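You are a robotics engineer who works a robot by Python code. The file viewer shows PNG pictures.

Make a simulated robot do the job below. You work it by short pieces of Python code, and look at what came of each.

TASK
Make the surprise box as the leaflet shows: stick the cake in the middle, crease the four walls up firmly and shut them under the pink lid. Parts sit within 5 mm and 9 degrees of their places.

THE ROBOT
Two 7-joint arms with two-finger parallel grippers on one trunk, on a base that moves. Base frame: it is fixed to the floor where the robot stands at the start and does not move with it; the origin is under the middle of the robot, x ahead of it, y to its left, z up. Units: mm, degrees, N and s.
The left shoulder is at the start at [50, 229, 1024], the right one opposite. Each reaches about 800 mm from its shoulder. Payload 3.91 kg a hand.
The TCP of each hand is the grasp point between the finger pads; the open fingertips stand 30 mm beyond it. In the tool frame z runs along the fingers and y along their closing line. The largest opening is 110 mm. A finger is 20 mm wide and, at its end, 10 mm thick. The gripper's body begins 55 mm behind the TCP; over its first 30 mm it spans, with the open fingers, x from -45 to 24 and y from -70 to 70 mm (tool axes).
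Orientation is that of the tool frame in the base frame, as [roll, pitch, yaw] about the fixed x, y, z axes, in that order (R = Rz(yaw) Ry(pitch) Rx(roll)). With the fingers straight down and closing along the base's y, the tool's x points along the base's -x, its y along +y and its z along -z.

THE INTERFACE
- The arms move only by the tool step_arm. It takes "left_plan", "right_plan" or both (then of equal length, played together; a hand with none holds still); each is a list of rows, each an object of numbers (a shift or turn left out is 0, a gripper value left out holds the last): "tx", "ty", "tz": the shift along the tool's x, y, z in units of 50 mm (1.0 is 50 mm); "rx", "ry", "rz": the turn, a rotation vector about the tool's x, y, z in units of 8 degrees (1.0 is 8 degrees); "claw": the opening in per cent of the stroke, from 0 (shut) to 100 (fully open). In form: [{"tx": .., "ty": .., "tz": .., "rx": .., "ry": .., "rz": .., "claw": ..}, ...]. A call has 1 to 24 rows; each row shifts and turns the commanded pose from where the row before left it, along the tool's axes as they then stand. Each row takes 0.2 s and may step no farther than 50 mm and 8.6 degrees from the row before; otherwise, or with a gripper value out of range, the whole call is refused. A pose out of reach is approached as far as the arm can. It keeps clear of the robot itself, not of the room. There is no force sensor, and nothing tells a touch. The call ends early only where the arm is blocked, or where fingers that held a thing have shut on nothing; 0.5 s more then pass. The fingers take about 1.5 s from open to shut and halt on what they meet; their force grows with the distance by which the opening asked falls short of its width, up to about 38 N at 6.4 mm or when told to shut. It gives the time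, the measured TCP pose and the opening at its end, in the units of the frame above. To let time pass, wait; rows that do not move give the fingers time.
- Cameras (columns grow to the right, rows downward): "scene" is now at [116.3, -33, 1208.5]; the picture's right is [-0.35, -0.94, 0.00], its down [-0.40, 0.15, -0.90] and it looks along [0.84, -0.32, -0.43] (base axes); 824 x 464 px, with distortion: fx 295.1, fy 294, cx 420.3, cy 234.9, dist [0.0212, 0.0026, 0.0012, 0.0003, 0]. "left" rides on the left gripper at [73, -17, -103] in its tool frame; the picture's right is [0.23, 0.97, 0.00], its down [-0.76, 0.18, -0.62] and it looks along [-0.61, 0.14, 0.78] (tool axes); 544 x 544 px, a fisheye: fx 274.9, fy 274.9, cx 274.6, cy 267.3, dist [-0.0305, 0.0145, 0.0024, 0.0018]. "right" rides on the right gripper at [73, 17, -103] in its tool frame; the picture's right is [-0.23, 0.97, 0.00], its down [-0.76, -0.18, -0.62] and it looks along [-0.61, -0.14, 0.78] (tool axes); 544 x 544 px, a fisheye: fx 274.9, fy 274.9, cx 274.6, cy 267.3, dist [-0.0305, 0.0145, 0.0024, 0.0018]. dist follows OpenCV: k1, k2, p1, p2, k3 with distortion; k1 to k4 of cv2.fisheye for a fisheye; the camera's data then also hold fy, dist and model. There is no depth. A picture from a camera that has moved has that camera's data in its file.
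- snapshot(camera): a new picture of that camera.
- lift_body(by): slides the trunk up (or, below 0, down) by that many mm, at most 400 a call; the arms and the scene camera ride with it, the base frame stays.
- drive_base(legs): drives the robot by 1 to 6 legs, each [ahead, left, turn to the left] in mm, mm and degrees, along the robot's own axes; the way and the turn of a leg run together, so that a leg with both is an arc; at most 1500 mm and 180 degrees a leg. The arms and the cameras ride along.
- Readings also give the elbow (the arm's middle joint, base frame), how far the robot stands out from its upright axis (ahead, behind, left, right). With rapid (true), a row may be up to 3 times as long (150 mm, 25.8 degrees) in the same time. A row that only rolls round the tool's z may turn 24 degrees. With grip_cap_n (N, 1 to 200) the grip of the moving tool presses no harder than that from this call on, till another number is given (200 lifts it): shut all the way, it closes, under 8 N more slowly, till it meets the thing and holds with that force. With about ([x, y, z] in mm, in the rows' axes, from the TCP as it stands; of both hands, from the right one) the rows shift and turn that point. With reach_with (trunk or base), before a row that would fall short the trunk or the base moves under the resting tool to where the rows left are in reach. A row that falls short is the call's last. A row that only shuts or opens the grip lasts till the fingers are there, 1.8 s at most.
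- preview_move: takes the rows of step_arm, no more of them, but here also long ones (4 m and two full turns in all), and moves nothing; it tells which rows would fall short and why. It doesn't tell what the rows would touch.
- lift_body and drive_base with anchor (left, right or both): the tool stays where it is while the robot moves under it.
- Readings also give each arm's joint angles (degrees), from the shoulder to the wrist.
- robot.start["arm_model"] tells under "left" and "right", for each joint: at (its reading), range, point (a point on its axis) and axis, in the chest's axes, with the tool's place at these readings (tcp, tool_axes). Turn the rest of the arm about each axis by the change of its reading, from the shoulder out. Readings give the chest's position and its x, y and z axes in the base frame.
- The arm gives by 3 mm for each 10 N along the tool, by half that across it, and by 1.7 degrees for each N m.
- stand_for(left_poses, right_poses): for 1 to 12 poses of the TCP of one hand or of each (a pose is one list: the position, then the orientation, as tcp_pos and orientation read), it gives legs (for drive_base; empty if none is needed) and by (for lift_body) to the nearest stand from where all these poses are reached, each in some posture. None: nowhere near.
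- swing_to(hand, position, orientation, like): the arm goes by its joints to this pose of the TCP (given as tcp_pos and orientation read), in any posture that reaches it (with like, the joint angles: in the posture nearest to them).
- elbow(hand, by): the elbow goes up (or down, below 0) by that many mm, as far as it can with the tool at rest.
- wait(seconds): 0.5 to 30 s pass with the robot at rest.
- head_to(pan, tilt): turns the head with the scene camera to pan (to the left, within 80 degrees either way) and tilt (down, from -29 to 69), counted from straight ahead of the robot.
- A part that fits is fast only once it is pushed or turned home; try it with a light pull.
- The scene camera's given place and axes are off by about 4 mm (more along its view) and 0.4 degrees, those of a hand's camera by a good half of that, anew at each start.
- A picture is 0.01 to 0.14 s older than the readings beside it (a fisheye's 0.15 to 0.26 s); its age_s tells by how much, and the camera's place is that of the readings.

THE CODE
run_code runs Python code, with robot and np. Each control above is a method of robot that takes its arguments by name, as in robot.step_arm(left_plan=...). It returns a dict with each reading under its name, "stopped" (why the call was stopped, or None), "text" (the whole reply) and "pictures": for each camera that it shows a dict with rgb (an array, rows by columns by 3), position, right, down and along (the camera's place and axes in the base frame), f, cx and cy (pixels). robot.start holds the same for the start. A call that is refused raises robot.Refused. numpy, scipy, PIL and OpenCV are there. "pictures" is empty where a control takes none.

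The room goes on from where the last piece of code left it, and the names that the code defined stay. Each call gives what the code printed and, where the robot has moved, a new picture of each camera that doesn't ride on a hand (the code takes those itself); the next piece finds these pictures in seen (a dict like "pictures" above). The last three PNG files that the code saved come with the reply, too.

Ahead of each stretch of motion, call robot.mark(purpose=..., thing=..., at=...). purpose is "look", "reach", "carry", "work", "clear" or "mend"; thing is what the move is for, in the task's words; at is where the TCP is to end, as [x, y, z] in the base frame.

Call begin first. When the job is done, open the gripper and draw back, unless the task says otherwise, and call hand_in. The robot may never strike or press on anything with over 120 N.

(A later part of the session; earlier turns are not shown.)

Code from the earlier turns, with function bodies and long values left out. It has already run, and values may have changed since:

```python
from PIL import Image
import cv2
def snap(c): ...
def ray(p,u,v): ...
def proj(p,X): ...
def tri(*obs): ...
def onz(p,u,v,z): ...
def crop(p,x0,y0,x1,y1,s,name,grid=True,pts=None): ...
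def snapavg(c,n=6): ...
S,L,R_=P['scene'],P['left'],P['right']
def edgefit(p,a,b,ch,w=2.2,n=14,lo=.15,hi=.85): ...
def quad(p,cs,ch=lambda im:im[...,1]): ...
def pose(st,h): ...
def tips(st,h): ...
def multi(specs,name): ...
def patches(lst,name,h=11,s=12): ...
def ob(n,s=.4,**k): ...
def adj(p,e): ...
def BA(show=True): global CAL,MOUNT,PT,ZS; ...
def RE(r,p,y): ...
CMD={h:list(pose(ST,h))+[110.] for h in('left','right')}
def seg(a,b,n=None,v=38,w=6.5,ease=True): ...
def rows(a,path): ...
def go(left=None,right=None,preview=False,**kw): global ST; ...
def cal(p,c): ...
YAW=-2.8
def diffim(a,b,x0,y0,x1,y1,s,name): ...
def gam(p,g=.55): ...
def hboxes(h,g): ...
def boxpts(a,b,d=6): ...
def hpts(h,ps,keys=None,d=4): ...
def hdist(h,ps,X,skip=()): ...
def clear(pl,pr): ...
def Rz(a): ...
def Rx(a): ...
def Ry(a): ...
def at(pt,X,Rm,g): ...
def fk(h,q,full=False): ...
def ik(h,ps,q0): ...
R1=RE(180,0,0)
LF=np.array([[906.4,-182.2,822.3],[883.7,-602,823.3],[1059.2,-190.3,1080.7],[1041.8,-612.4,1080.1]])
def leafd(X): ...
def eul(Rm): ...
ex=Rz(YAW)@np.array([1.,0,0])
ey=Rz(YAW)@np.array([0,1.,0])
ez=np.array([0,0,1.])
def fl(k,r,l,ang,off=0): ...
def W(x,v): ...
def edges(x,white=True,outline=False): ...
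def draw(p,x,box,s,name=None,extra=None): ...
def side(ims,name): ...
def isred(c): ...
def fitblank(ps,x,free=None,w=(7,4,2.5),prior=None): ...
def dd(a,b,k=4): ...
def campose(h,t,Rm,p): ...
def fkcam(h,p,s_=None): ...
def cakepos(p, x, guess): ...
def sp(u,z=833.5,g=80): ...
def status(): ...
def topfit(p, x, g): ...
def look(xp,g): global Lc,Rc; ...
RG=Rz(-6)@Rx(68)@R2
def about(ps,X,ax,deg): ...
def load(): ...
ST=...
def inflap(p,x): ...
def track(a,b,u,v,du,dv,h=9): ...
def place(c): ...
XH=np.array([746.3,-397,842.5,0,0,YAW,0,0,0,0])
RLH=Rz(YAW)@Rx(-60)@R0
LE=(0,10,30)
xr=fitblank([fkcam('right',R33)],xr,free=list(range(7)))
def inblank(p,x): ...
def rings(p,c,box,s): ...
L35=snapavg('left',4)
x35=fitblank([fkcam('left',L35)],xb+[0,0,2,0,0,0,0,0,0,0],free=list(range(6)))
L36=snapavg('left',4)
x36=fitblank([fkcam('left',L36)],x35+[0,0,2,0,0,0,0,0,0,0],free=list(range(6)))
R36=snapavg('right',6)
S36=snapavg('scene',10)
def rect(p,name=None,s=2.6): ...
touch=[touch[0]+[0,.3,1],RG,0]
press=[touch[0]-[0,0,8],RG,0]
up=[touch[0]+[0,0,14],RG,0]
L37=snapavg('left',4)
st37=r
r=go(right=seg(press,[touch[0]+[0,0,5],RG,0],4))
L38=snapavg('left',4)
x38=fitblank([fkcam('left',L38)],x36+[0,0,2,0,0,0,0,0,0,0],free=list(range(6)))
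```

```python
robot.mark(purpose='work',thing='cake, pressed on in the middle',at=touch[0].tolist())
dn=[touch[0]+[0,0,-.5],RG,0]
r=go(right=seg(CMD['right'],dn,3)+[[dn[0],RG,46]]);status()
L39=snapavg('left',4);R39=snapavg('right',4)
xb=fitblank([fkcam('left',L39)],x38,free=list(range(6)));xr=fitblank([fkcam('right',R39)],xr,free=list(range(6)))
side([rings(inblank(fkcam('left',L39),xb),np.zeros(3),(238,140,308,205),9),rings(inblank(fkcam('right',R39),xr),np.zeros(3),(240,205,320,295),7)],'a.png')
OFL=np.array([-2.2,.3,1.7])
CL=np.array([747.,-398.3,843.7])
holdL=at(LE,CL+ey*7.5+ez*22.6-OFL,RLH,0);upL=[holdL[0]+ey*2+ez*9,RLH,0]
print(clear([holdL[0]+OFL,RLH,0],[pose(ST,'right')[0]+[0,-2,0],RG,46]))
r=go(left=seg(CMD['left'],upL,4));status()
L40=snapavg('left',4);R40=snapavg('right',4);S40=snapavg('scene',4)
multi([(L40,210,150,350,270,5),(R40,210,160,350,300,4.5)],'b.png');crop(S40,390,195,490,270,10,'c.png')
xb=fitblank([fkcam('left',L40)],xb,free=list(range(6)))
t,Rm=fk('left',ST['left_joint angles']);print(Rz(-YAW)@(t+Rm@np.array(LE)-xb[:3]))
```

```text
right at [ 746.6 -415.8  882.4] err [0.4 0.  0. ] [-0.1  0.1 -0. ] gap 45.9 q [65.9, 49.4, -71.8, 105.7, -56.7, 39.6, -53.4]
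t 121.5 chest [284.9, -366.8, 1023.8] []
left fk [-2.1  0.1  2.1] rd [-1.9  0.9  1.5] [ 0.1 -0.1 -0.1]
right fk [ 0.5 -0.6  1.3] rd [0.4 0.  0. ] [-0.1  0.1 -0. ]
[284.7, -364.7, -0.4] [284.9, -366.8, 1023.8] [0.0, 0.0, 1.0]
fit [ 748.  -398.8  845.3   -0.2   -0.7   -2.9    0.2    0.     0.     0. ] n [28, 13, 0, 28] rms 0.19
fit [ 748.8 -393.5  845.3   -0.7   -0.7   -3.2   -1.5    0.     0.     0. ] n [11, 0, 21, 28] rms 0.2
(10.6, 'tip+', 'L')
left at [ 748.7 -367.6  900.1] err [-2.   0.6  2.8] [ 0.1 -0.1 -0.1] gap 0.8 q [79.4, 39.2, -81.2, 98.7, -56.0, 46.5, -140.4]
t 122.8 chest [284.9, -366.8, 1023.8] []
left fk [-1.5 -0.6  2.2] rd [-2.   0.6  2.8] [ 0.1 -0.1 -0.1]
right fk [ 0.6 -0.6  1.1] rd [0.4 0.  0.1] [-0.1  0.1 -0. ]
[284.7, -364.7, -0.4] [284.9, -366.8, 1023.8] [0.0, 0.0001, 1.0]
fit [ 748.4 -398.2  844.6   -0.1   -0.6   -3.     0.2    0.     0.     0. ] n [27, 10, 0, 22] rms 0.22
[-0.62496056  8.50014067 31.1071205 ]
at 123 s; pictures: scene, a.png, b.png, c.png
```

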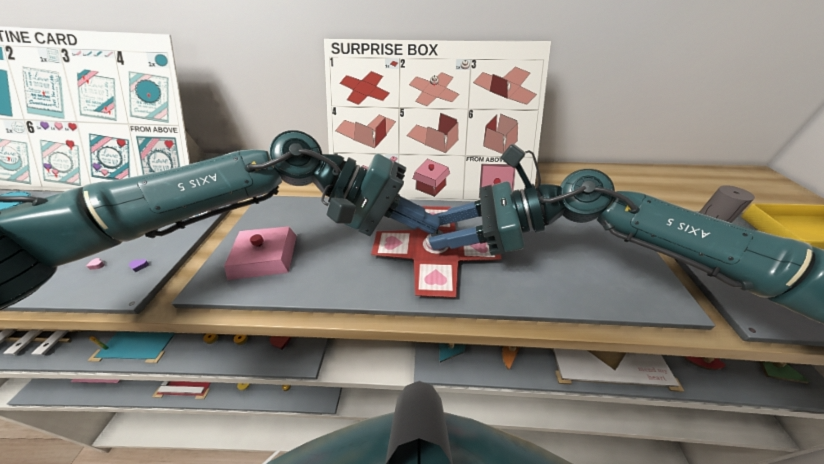

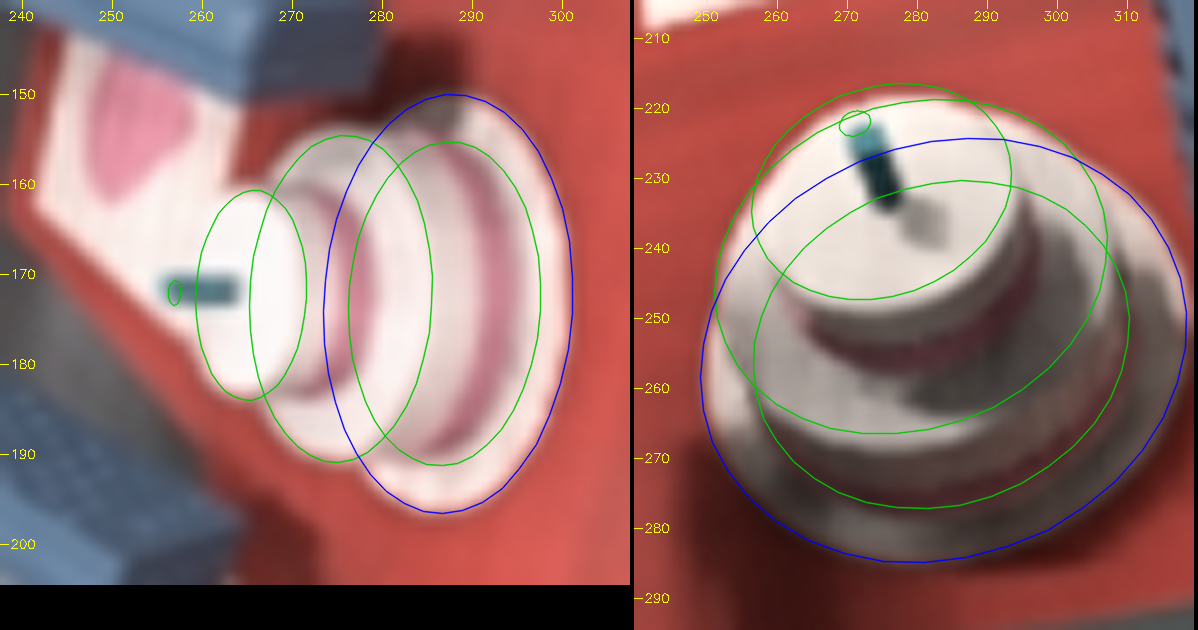

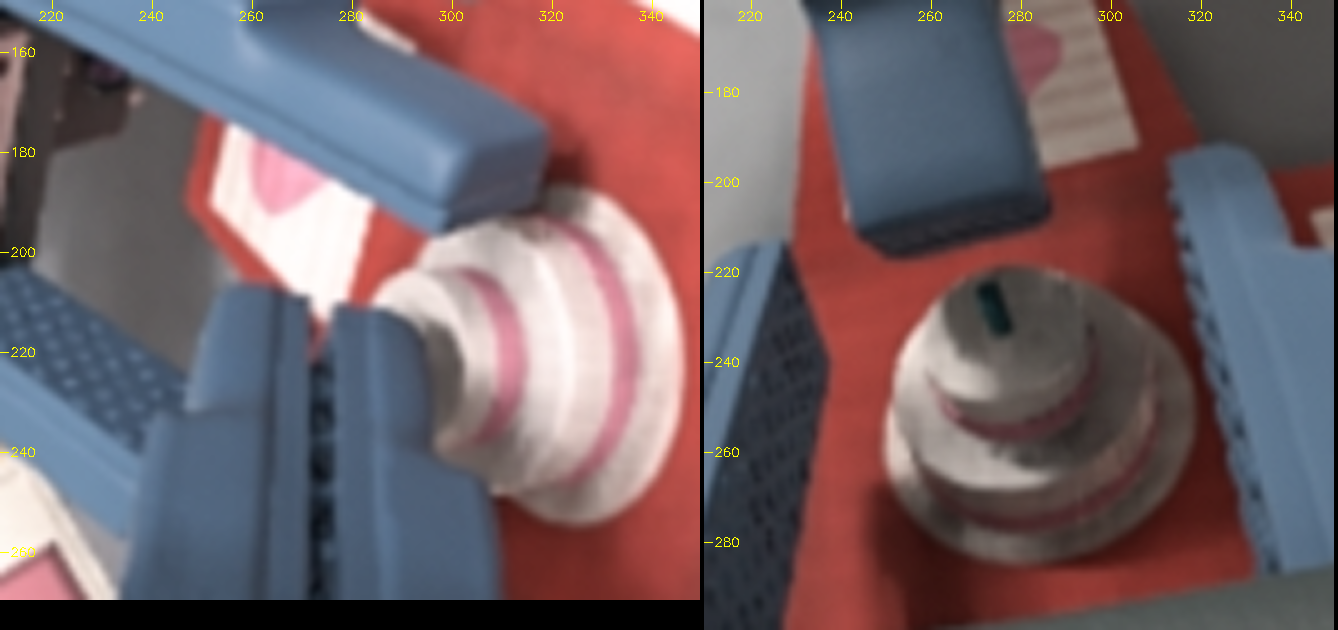

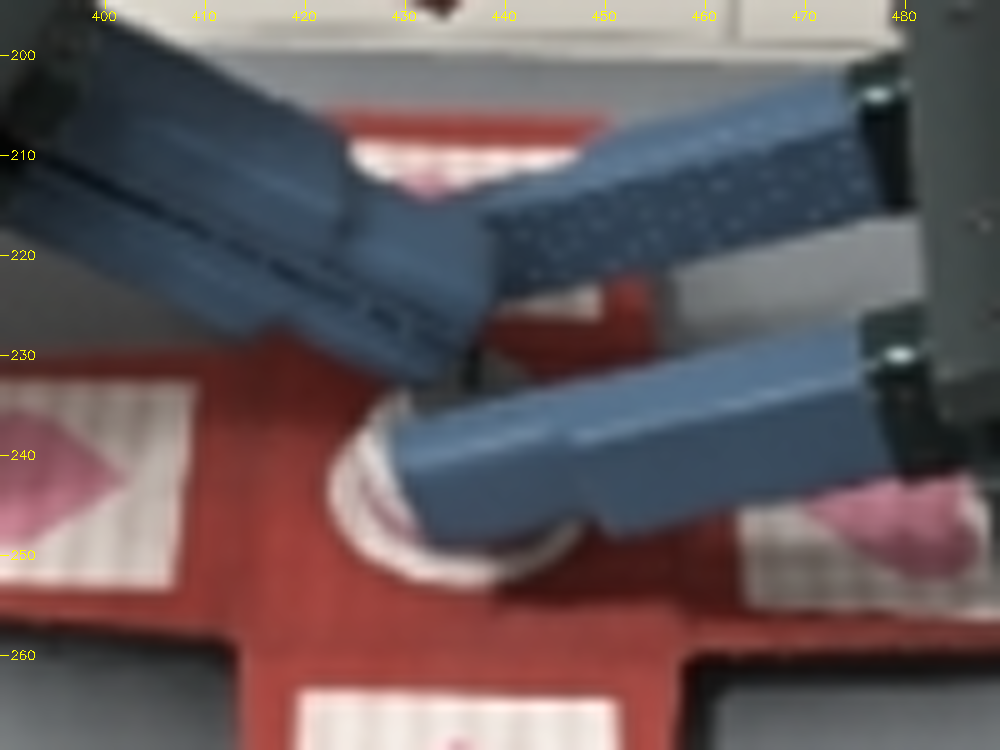

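```python
holdL=[CMD['left'][0]+ex*.5-ey*2.7-ez*8.5,RLH,0];pL=[holdL[0]-ez*5,RLH,0]
robot.mark(purpose='work',thing='cake, pressed on in the middle',at=holdL[0].tolist())
r=go(left=seg(CMD['left'],[holdL[0]+ez,RLH,0],2)+seg([holdL[0]+ez,RLH,0],pL,3)+[pL]*9);status()
L41=snapavg('left',4);R41=snapavg('right',4)
offL=[holdL[0]+ez*10+ey*20,RLH,0]
r=go(left=seg(pL,[holdL[0]+ez*4,RLH,0],2)+seg([holdL[0]+ez*4,RLH,0],offL,2))
r=go(right=[[CMD['right'][0],RG,0]],grip_cap_n=12)
L42=snapavg('left',4)
r=go(right=seg(CMD['right'],[CMD['right'][0]+ez*5,RG,0],3));status()
L43=snapavg('left',4)
multi([(L41,210,150,350,270,5),(R41,210,160,350,300,4.5)],'a.png')
multi([(dd(L42,L43,2),200,60,440,310,4)],'b.png')
```

```text
left at [ 748.8 -370.6  891.8] err [-2.3  0.3  8. ] [-0.8 -0.4  0.1] gap 0.2 q [77.9, 39.0, -81.0, 98.4, -56.2, 45.6, -141.7]
t 125.6 chest [284.4, -366.8, 1023.9] []
left fk [-1.3  0.5  7.9] rd [-2.3  0.3  8. ] [-0.8 -0.4  0.1]
right fk [-0.2 -0.6  1. ] rd [0.1 0.  0.3] [-0.1  0.   0.1]
[284.7, -364.7, -0.4] [284.4, -366.8, 1023.9] [-0.0007, 0.0001, 1.0]
left at [ 750.3 -350.7  901.4] err [-1.7  0.2  2.6] [-0.  -0.1 -0. ] gap 0.9 q [78.4, 41.6, -79.6, 99.1, -55.0, 48.4, -142.0]
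t 126.8 chest [284.9, -366.8, 1023.8] []
right at [ 746.6 -415.8  882.9] err [0.4 0.  0.5] [-0.1  0.1 -0. ] gap 19.6 q [65.9, 49.4, -71.8, 105.7, -56.7, 39.6, -53.4]
t 129.0 chest [284.9, -366.8, 1023.8] []
right at [ 746.  -416.   888.5] err [-0.2 -0.2  1.1] [-0.1  0.1  0.1] gap 19.3 q [66.4, 49.5, -71.8, 106.0, -56.8, 39.8, -52.7]
t 130.0 chest [284.9, -366.8, 1023.8] []
left fk [-1.4 -0.2  2.1] rd [-1.6  0.1  2.5] [-0.  -0.1 -0.1]
right fk [-0.4 -0.4 -0.2] rd [-0.2 -0.2  1.1] [-0.1  0.1  0.1]
[284.7, -364.7, -0.4] [284.9, -366.8, 1023.8] [0.0, 0.0, 1.0]
at 130 s; pictures: scene, a.png, b.png
```

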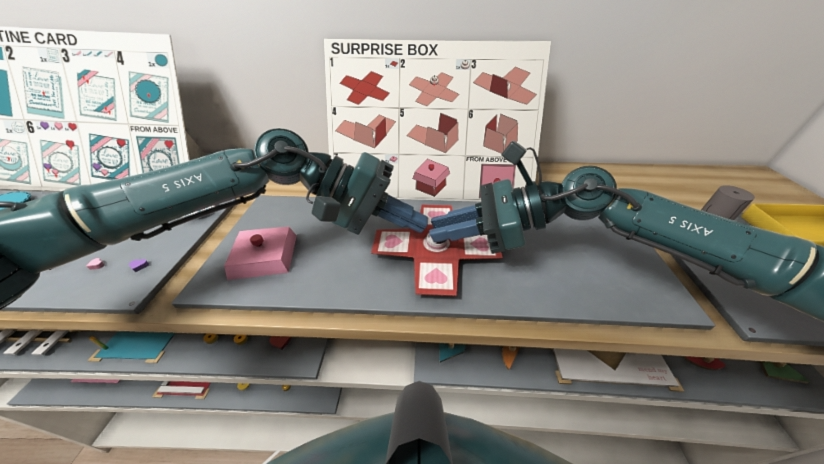

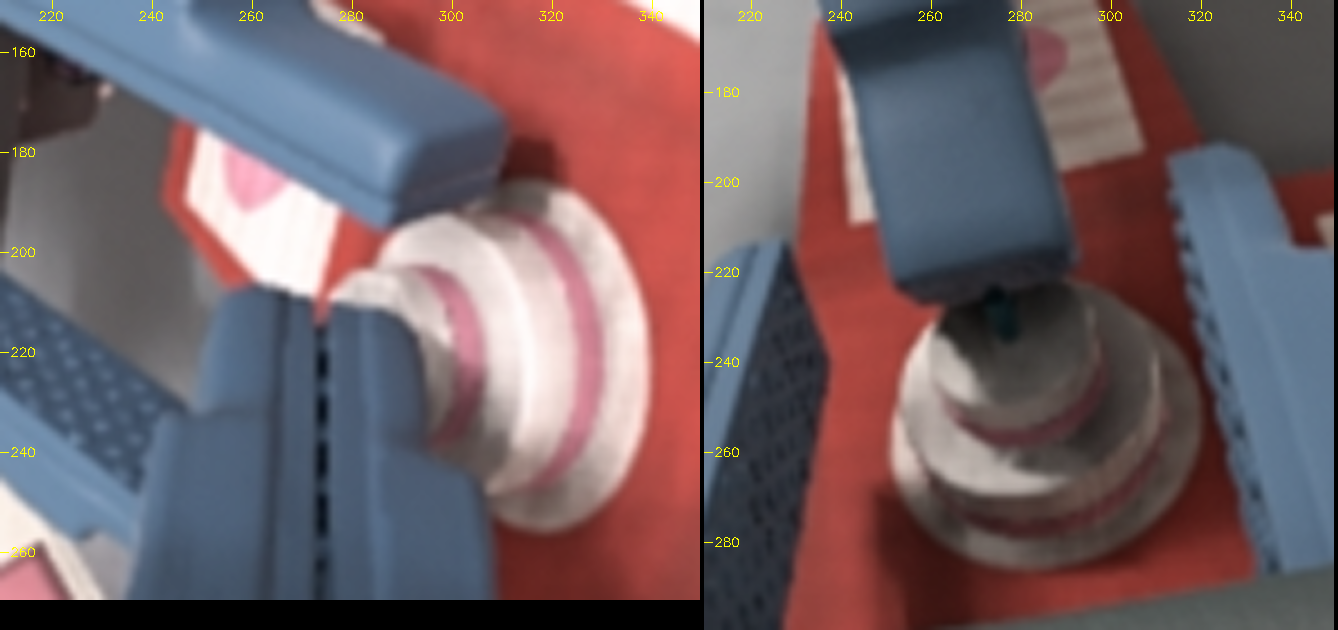

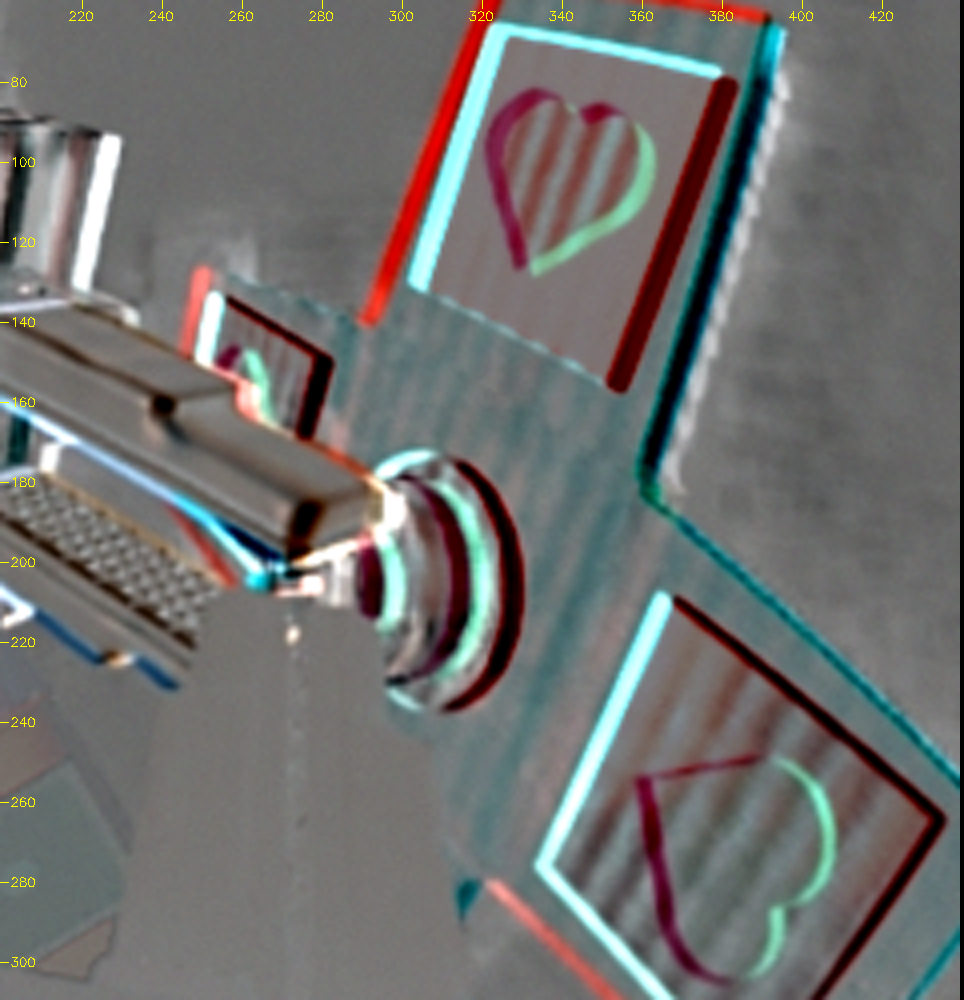

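```python
robot.mark(purpose='clear',thing='cake',at=(CMD['right'][0]+[0,-50,15]).tolist())
dn=[CMD['right'][0]-ez*5,RG,0]
r=go(right=seg(CMD['right'],dn,2)+[[dn[0],RG,40]])
CB=np.array([747.3,-397.6,843.6]);OFR=np.array([0,0,1.]);G=40;TH=52
RF=Rz(YAW)@Rx(TH)@R1
def sidepose(k,r_,h,l,Rm=None):
    s=-1 if k=='near' else 1
    return at((-s*10,G/2,30),CB+ex*s*(35+r_)+ey*l+ez*h-OFR,RF if Rm is None else Rm,G)
H0=833+10*np.sin(np.radians(TH))-CB[2]
pre=sidepose('near',46,H0,-40)
ra=[CMD['right'][0]+[-3,-32,12],RG,G];rb=[pre[0]+[0,-12,22],RF,G]
pr=seg(CMD['right'],ra,1)+seg(ra,rb,13)
for i,p_ in enumerate(pr[1:]): p_[0]=p_[0]+ez*22*np.sin(np.pi*(i+1)/13)
pr+=seg(rb,pre,3)
holdN=[holdL[0]+ex*4,RLH,0];pN=[holdN[0]-ez*3.5,RLH,0]
pl_=[CMD['left']]*3+seg(CMD['left'],[holdN[0]+ez*5,RLH,0],3)+seg([holdN[0]+ez*5,RLH,0],pN,3)
print([clear(a,b)[0] for a,b in zip(pl_+[holdN]*20,pr)],[int(hpts('right',b)[:,2].min()) for b in pr],max(np.linalg.norm([w_['rx'],w_['ry'],w_['rz']])*8 for w_ in rows(CMD['right'],pr)))
pv=go(left=pl_,right=pr,preview=True)
if 'every row' in pv['text'] and min(hpts('right',b)[:,2].min() for b in pr[:-3])>850:
    robot.mark(purpose='reach',thing='near wall',at=pre[0].tolist())
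    r=go(left=pl_,right=pr);status()
    L44=snapavg('left',4);R44=snapavg('right',4);S44=snapavg('scene',4)
    xb=fitblank([fkcam('left',L44)],xb,free=list(range(7)));xr=fitblank([fkcam('right',R44)],xr,free=list(range(7)),w=(10,6,4,2.5));xs=fitblank([cal(S44,'scene')],XH,free=[0,1,2,5])
    side([draw(fkcam('left',L44),xb,(230,0,480,250),3.3,extra=tips(r,'right')),draw(fkcam('right',R44),xr,(170,80,420,330),3.3,extra=tips(r,'right'))],'a.png')
```

```text
right at [ 746.7 -415.5  884. ] err [0.5 0.3 1.6] [-0.1  0.1 -0. ] gap 40.5 q [65.9, 49.2, -71.8, 105.7, -56.9, 39.6, -53.2]
t 130.9 chest [284.9, -366.9, 1023.8] []
[35.8, 37.6, 39.7, 36.9, 32.6, 30.6, 35.7, 42.7, 51.2, 59.8, 69.0, 76.6, 79.0, 80.8, 79.2, 77.8, 77.7] [873, 876, 878, 879, 880, 880, 879, 876, 874, 870, 867, 863, 858, 854, 847, 838, 832] 8.601231793384526
every row is in reach
left at [ 753.9 -372.3  892.6] err [-1.2 -1.2  7.3] [-0.6 -0.3  0.1] gap 0.0 q [77.4, 38.4, -80.2, 97.2, -56.6, 46.4, -141.7]
right at [ 653.6 -445.1  875.5] err [-0.3 -0.7  1.4] [-0.1  0.1 -0.1] gap 40.5 q [85.9, 60.6, -92.0, 125.5, -67.2, 40.3, 53.9]
t 134.6 chest [283.3, -367.9, 1024.1] []
left fk [-1.5 -0.6  6. ] rd [-1.2 -1.2  7.3] [-0.6 -0.3  0.1]
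right fk [-1.1 -1.6  0.9] rd [-0.3 -0.7  1.4] [-0.1  0.1 -0.1]
[284.7, -364.7, -0.4] [283.3, -367.9, 1024.1] [-0.0004, 0.0002, 1.0]
fit [ 746.3 -399.7  844.    -0.    -0.1   -2.9   -0.8    0.     0.     0. ] n [19, 25, 0, 22] rms 0.22
fit [ 745.3 -393.5  840.6   -0.1    0.2   -2.7   -1.6    0.     0.     0. ] n [28, 18, 3, 16] rms 0.29
fit [ 746.3 -397.5  843.1    0.     0.    -2.9    0.     0.     0.     0. ] n [23, 12, 17, 26] rms 0.18
at 135 s; pictures: scene, a.png
```

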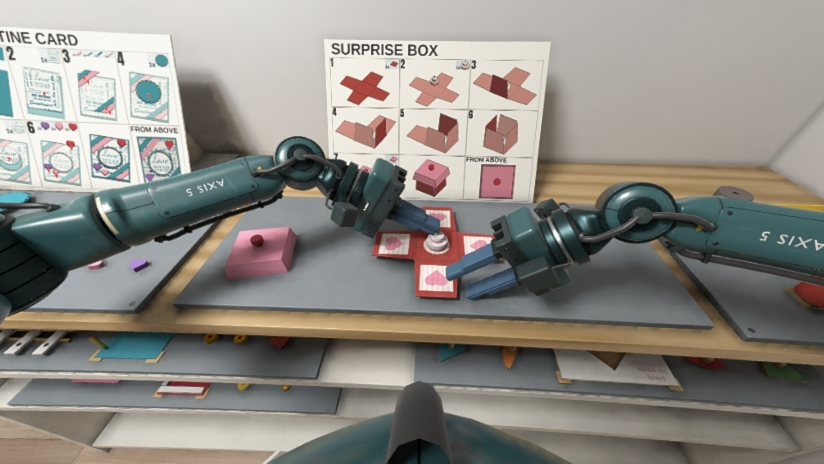

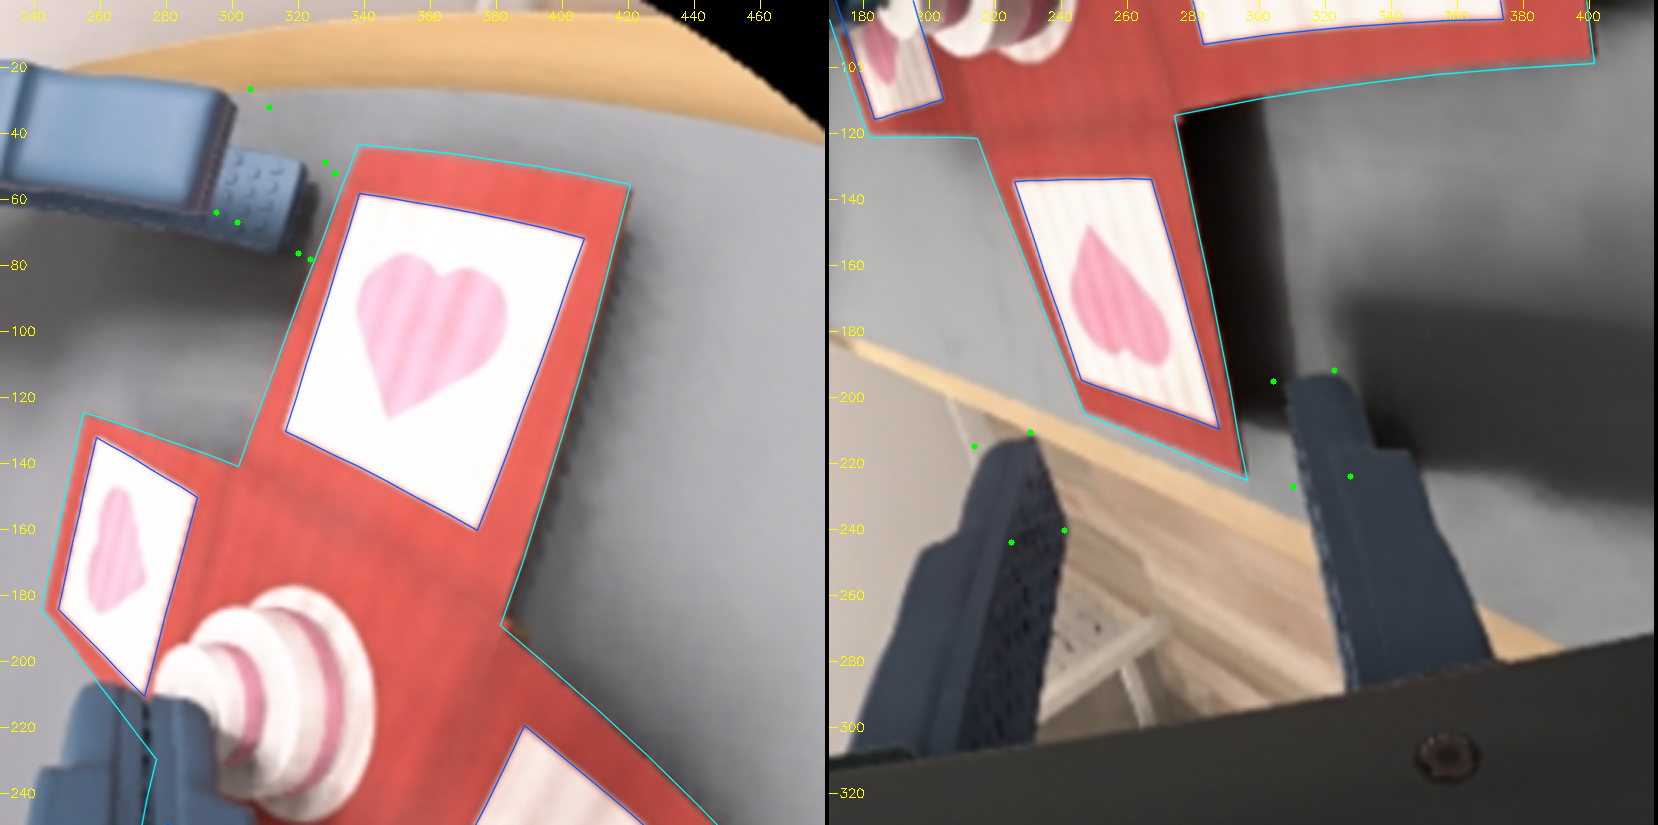

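```python
ql,qr,qs=inblank(fkcam('left',L44),xb),inblank(fkcam('right',R44),xr),inblank(cal(S44,'scene'),xs)
print(tri((ql,312.3,76.3),(qr,308,194.5)))
print(tri((inflap(fkcam('left',L44),xb),312.3,76.3),(inflap(fkcam('right',R44),xr),308,194.5)))
multi([(gam(R44,.6),280,170,360,240,8),(S44,445,270,505,315,12)],'a.png')
```

```text
(array([-79.4, -45.7,  -2. ]), [0.1, 0.1])
(array([-79.5, -45.3,  -1. ]), [0.2, 0.2])
at 135 s; pictures: a.png
```

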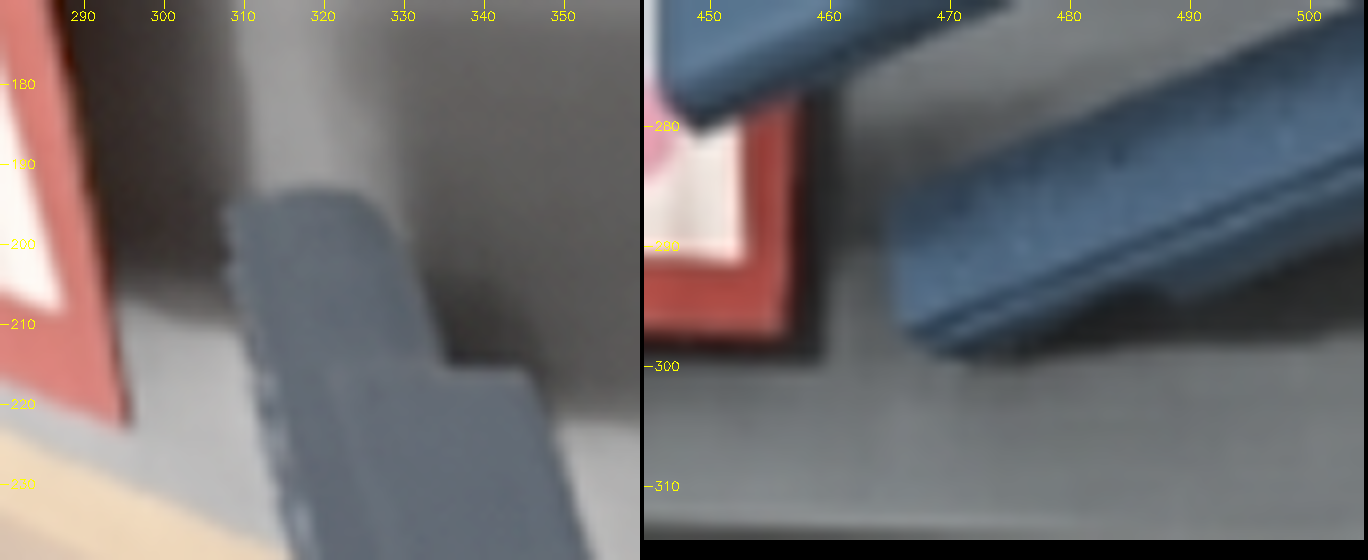

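```python
CB=np.array([746.2,-393.5,841.6]);H0=-3.3
def arcpose(k,psi,rho=47,l=-19): return sidepose(k,rho*np.cos(np.radians(psi)),rho*np.sin(np.radians(psi)),l)
path=[sidepose('near',46,H0,-38),sidepose('near',46,H0,-31),sidepose('near',46,H0+.5,-25),arcpose('near',3,l=-21),arcpose('near',14),arcpose('near',26)]
robot.mark(purpose='work',thing='near wall, folded up',at=arcpose('near',100)[0].tolist())
r=go(right=path);status()
def look2(xg,boxL=(200,0,480,260),boxR=(140,40,440,320),free=None,name='a.png'):
    global Lc,Rc,Sc_,xb,xr,xs
    Lc=snapavg('left',3);Rc=snapavg('right',3);Sc_=snapavg('scene',3)
    xb[6:]=xg;xr[6:]=xg;xs[6:]=xg
    side([draw(fkcam('left',Lc),xb,boxL,3),draw(fkcam('right',Rc),xr,boxR,3)],name)
    draw(cal(Sc_,'scene'),xs,(370,170,520,300),7,'b.png')
look2([35,0,0,0])
```

```text
right at [ 658.8 -421.2  896.5] err [ 1.2 -1.7  1.1] [-0.1  0.  -0.1] gap 40.2 q [90.6, 55.9, -92.5, 124.8, -68.1, 40.0, 60.5]
t 136.3 chest [284.7, -367.0, 1024.5] []
left fk [-0.   0.4  7.9] rd [-1.2 -0.9  7.3] [-0.4 -0.3  0.1]
right fk [ 0.7 -1.5  3.2] rd [ 1.2 -1.7  1.1] [-0.1  0.  -0.1]
[284.7, -364.7, -0.4] [284.7, -367.0, 1024.5] [-0.0005, 0.0001, 1.0]
at 136 s; pictures: scene, a.png, b.png
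```

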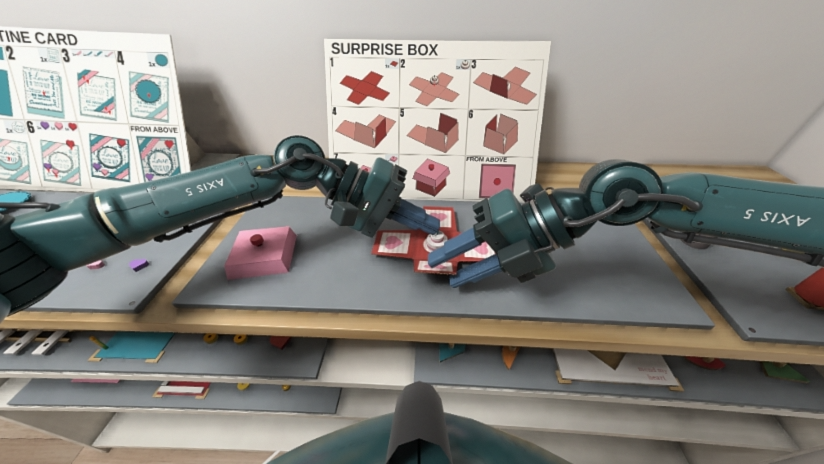

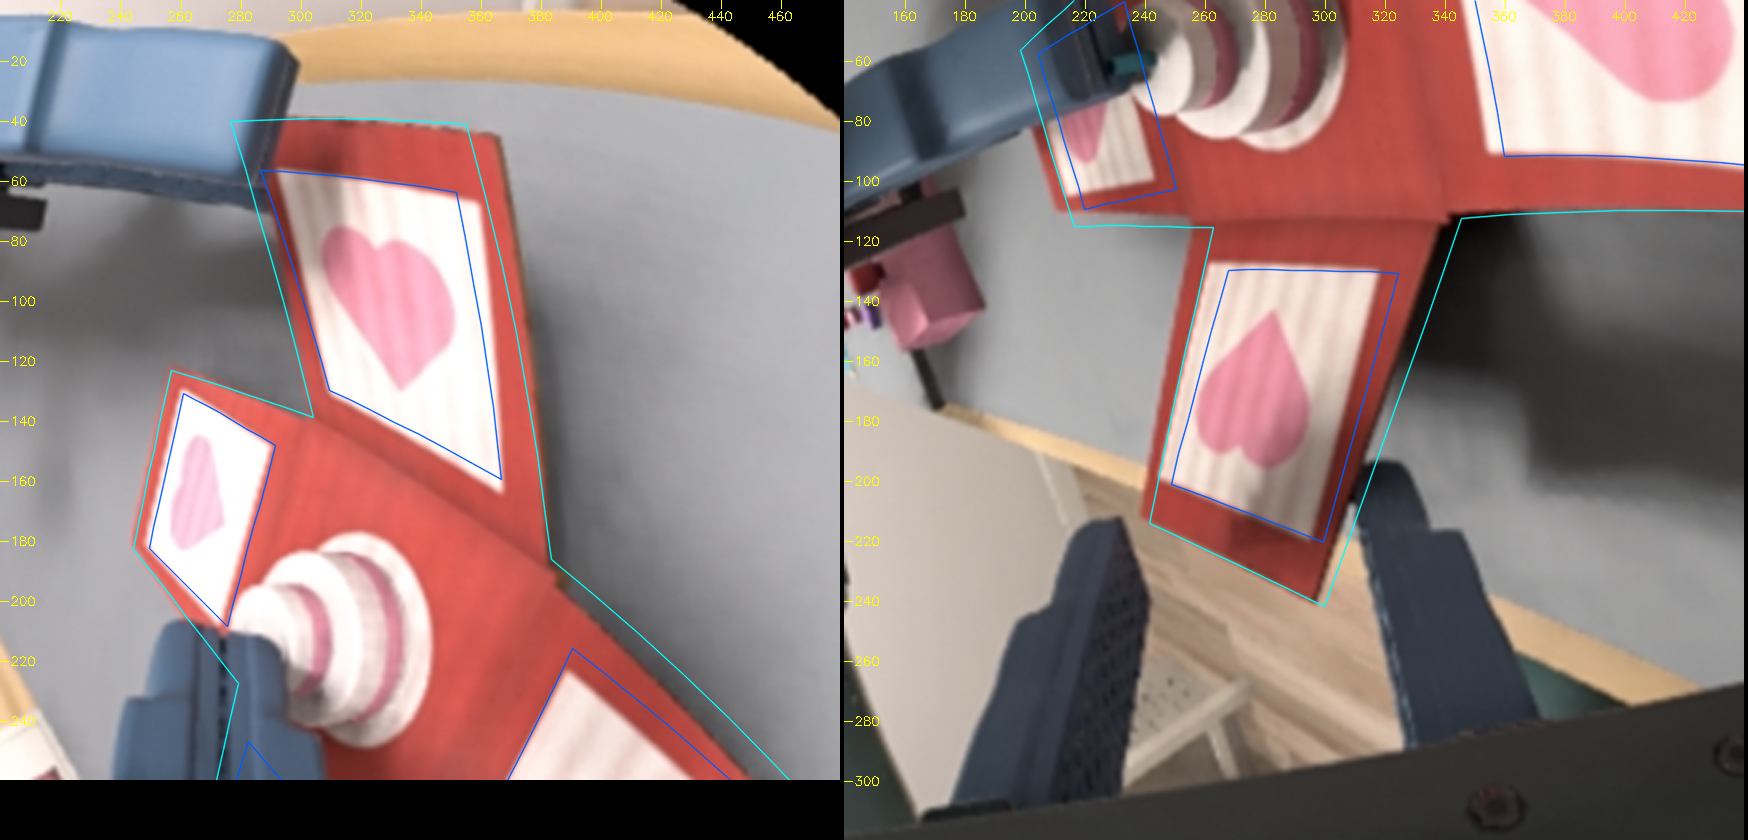

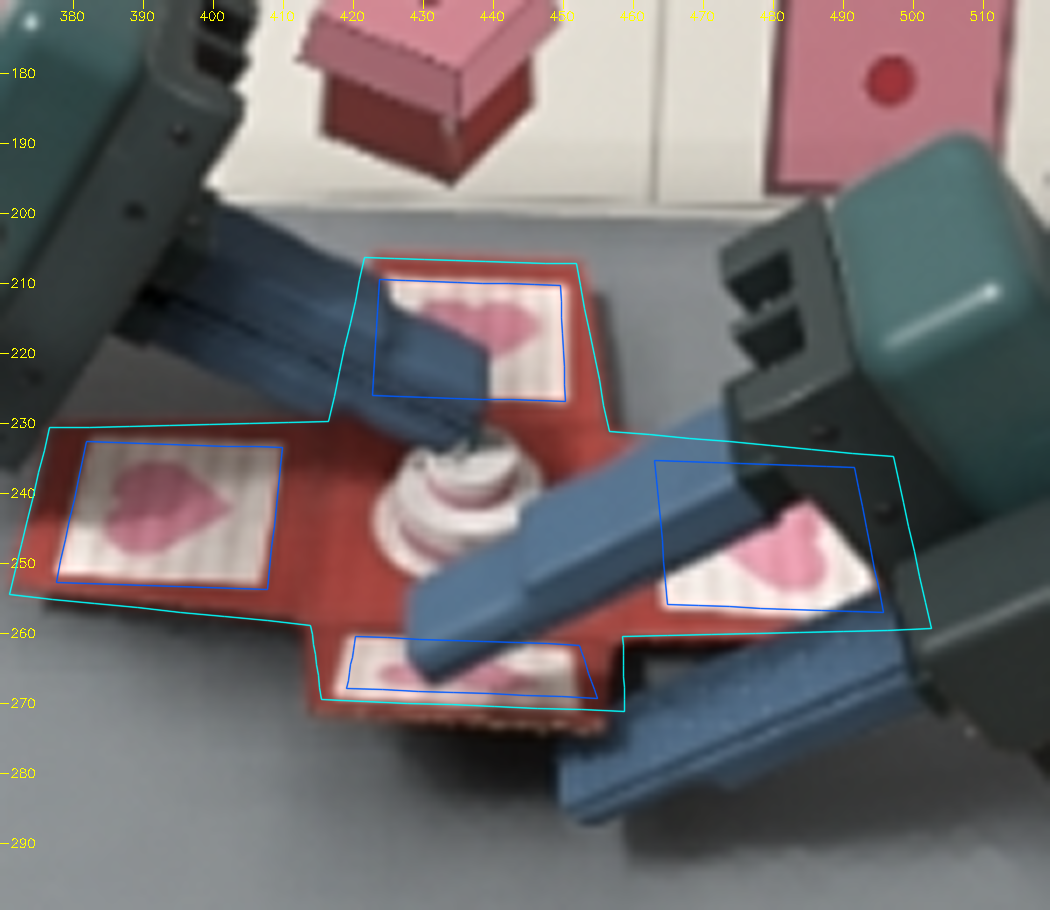

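```python
xb[6]=31;xr[6]=31
xb=fitblank([fkcam('left',Lc)],xb,free=list(range(7)));xr=fitblank([fkcam('right',Rc)],xr+[0,1,2,0,0,-1.5,0,0,0,0],free=list(range(7)),w=(10,6,4,2.5))
def wallpose(k,phi,h=47,l=-17):
    a=np.radians(phi-90);hc=h-7.9 if phi>90 else h+10
    return sidepose(k,-hc*np.tan(a)+.7/np.cos(a),h,l)
path=[arcpose('near',a) for a in(40,55,70)]+[wallpose('near',88),wallpose('near',98),wallpose('near',103)]
print([clear(holdN,p_) for p_ in path])
r=go(right=path);status()
look2([103,0,0,0],boxL=(130,0,450,280))
xb=fitblank([fkcam('left',Lc)],xb,free=list(range(7)),w=(10,6,4,2.5));xr=fitblank([fkcam('right',Rc)],xr,free=list(range(7)),w=(10,6,4,2.5))
look2(xr[6:].copy(),boxL=(130,0,450,280))
```

```text
fit [ 747.7 -398.8  845.7   -0.2   -0.6   -4.6   33.1    0.     0.     0. ] n [28, 27, 0, 22] rms 0.2
fit [ 747.6 -394.2  844.7    0.2   -0.3   -4.5   32.8    0.     0.     0. ] n [28, 17, 0, 12] rms 0.26
[(69.1, 'fin-', 'L'), (60.8, 'tip+', 'R'), (50.1, 'tip+', 'R'), (36.9, 'tip+', 'R'), (29.8, 'tip+', 'R'), (26.5, 'tip+', 'R')]
right at [ 707.2 -419.7  923.2] err [-1.   0.3  1.4] [-0.1  0.1 -0.1] gap 40.2 q [91.1, 51.0, -88.2, 113.5, -61.1, 46.3, 54.5]
t 137.7 chest [284.6, -367.0, 1024.5] []
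left fk [-0.7  0.1  7.8] rd [-1.2 -0.9  7.3] [-0.4 -0.3  0.1]
right fk [-0.4  0.2  2.3] rd [-1.   0.3  1.4] [-0.1  0.1 -0.1]
[284.7, -364.7, -0.4] [284.6, -367.0, 1024.5] [-0.0005, 0.0002, 1.0]
fit [ 743.1 -397.1  854.7   -7.     1.6   -7.7   99.4    0.     0.     0. ] n [6, 2, 0, 22] rms 1.17
fit [ 748.8 -394.8  843.7   -0.1   -1.2   -4.6  100.5    0.     0.     0. ] n [14, 28, 17, 12] rms 0.22
at 138 s; pictures: scene, a.png, b.png
```

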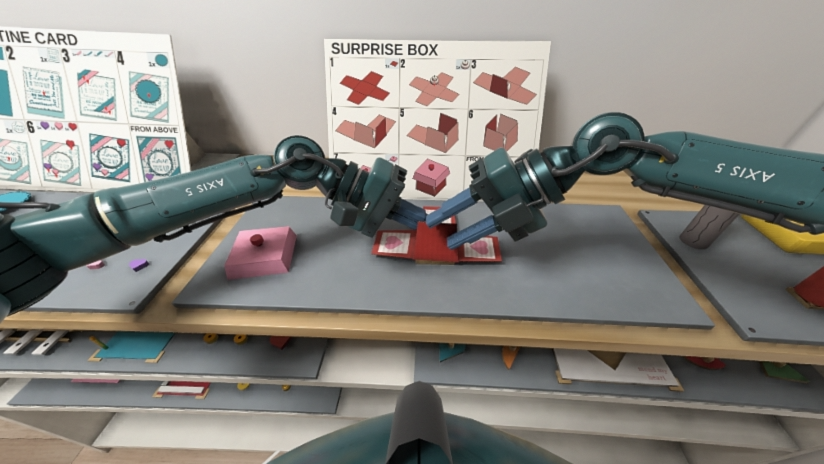

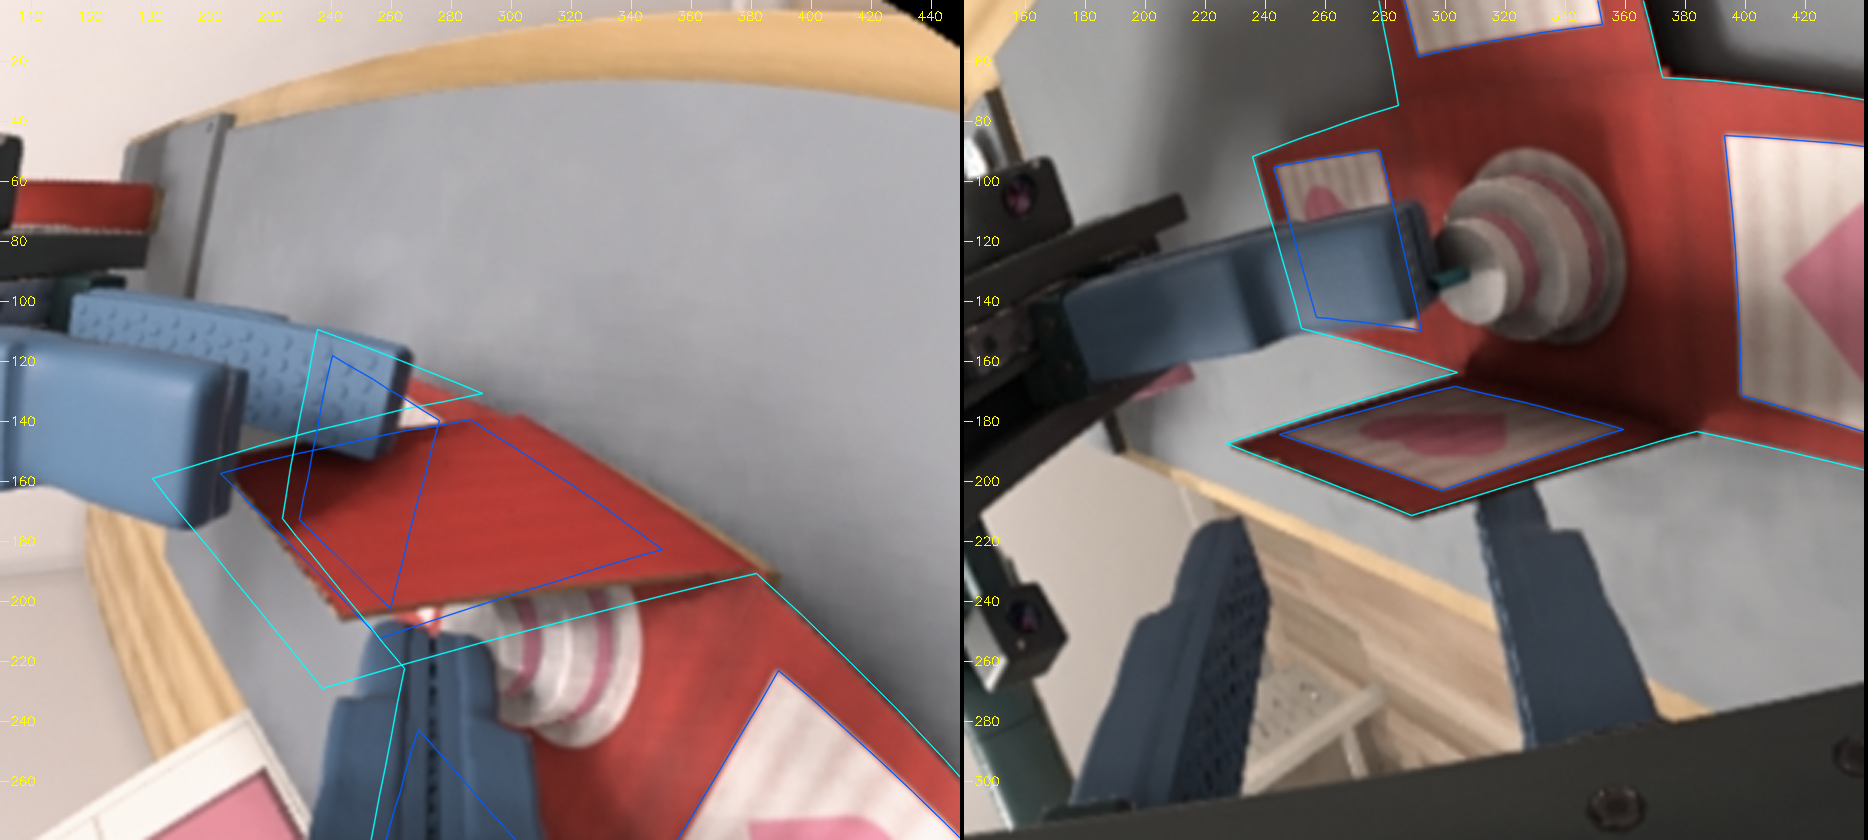

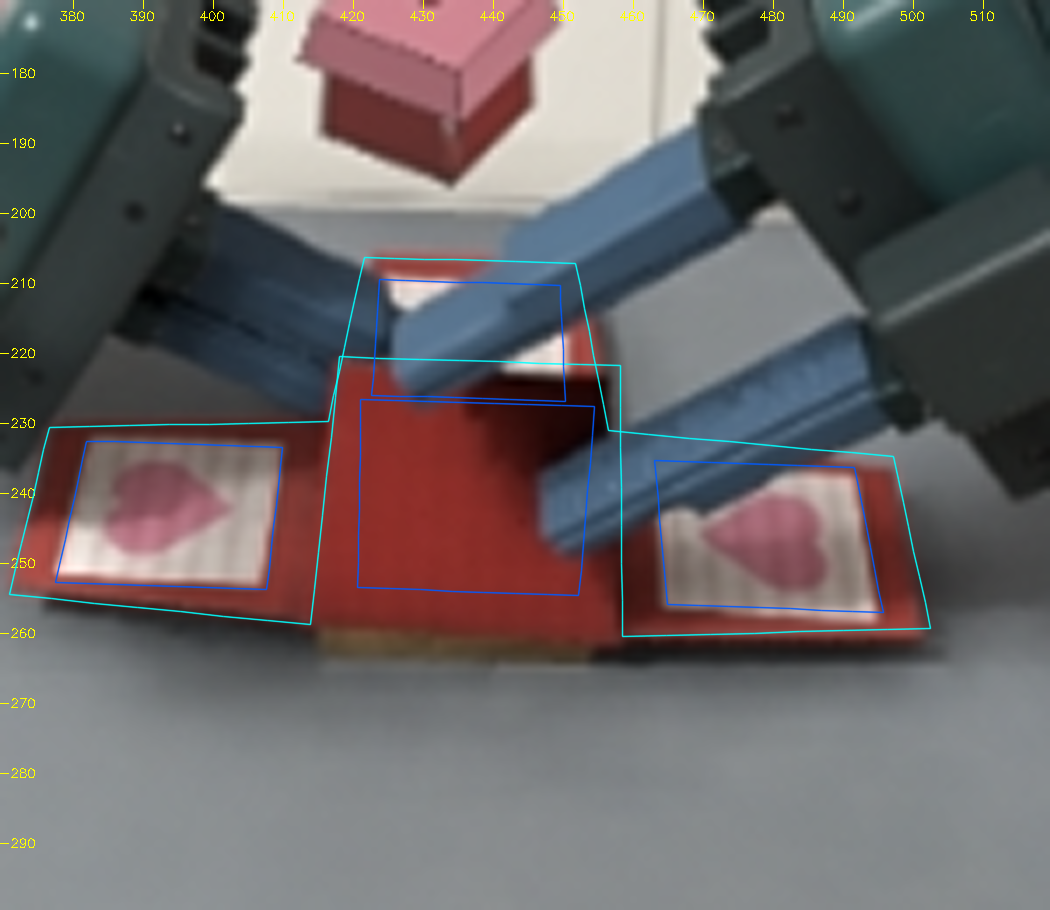

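```python
status()
print(CMD)
print(CB,H0,OFR,G,LE,holdL,holdN,pN)
print(xr,xs,xb)
```

```text
left fk [-0.7  0.1  7.8] rd [-1.2 -0.9  7.3] [-0.4 -0.3  0.1]
right fk [-0.4  0.2  2.3] rd [-1.   0.3  1.4] [-0.1  0.1 -0.1]
[284.7, -364.7, -0.4] [284.6, -367.0, 1024.5] [-0.0005, 0.0002, 1.0]
{'left': [array([ 755.05171145, -371.07222827,  885.26025404]), array([[-0.99880614,  0.02442488, -0.04230514],
       [ 0.04884977,  0.49940307, -0.86499149],
       [-0.        , -0.8660254 , -0.5       ]]), 0], 'right': [array([ 708.16856599, -420.00090475,  921.83005933]), array([[ 0.99880614, -0.03007492,  0.03849414],
       [-0.04884977, -0.61492646,  0.78706998],
       [ 0.        , -0.78801075, -0.61566148]]), 40]}
[ 746.2 -393.5  841.6] -3.3 [0. 0. 1.] 40 (0, 10, 30) [array([ 751.0564869 , -370.87682919,  888.76025404]), array([[-0.99880614,  0.02442488, -0.04230514],
       [ 0.04884977,  0.49940307, -0.86499149],
       [-0.        , -0.8660254 , -0.5       ]]), 0] [array([ 755.05171145, -371.07222827,  888.76025404]), array([[-0.99880614,  0.02442488, -0.04230514],
       [ 0.04884977,  0.49940307, -0.86499149],
       [-0.        , -0.8660254 , -0.5       ]]), 0] [array([ 755.05171145, -371.07222827,  885.26025404]), array([[-0.99880614,  0.02442488, -0.04230514],
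       [ 0.04884977,  0.49940307, -0.86499149],
       [-0.        , -0.8660254 , -0.5       ]]), 0]
[ 748.79302228 -394.77066418  843.73682612   -0.05900107   -1.15061355   -4.59274443  100.50439677    0.            0.            0.        ] [ 746.30680805 -397.5493825   843.06496361    0.            0.           -2.90756713  100.50439677    0.            0.            0.        ] [ 743.11415437 -397.09286117  854.70221709   -6.98978501    1.58910257   -7.66246749  100.50439677    0.            0.            0.        ]
at 138 s; pictures: none, as the robot has not moved
```

```python
xb=np.array([747.7,-398.8,844,0,0,-4.6,100.5,0,0,0]);xs[5]=-4.6
look2([100.5,0,0,0])
side([Lc['rgb'].astype(np.uint8),Rc['rgb'].astype(np.uint8)],'c.png')
```

```text
at 138 s; pictures: a.png, b.png, c.png
```

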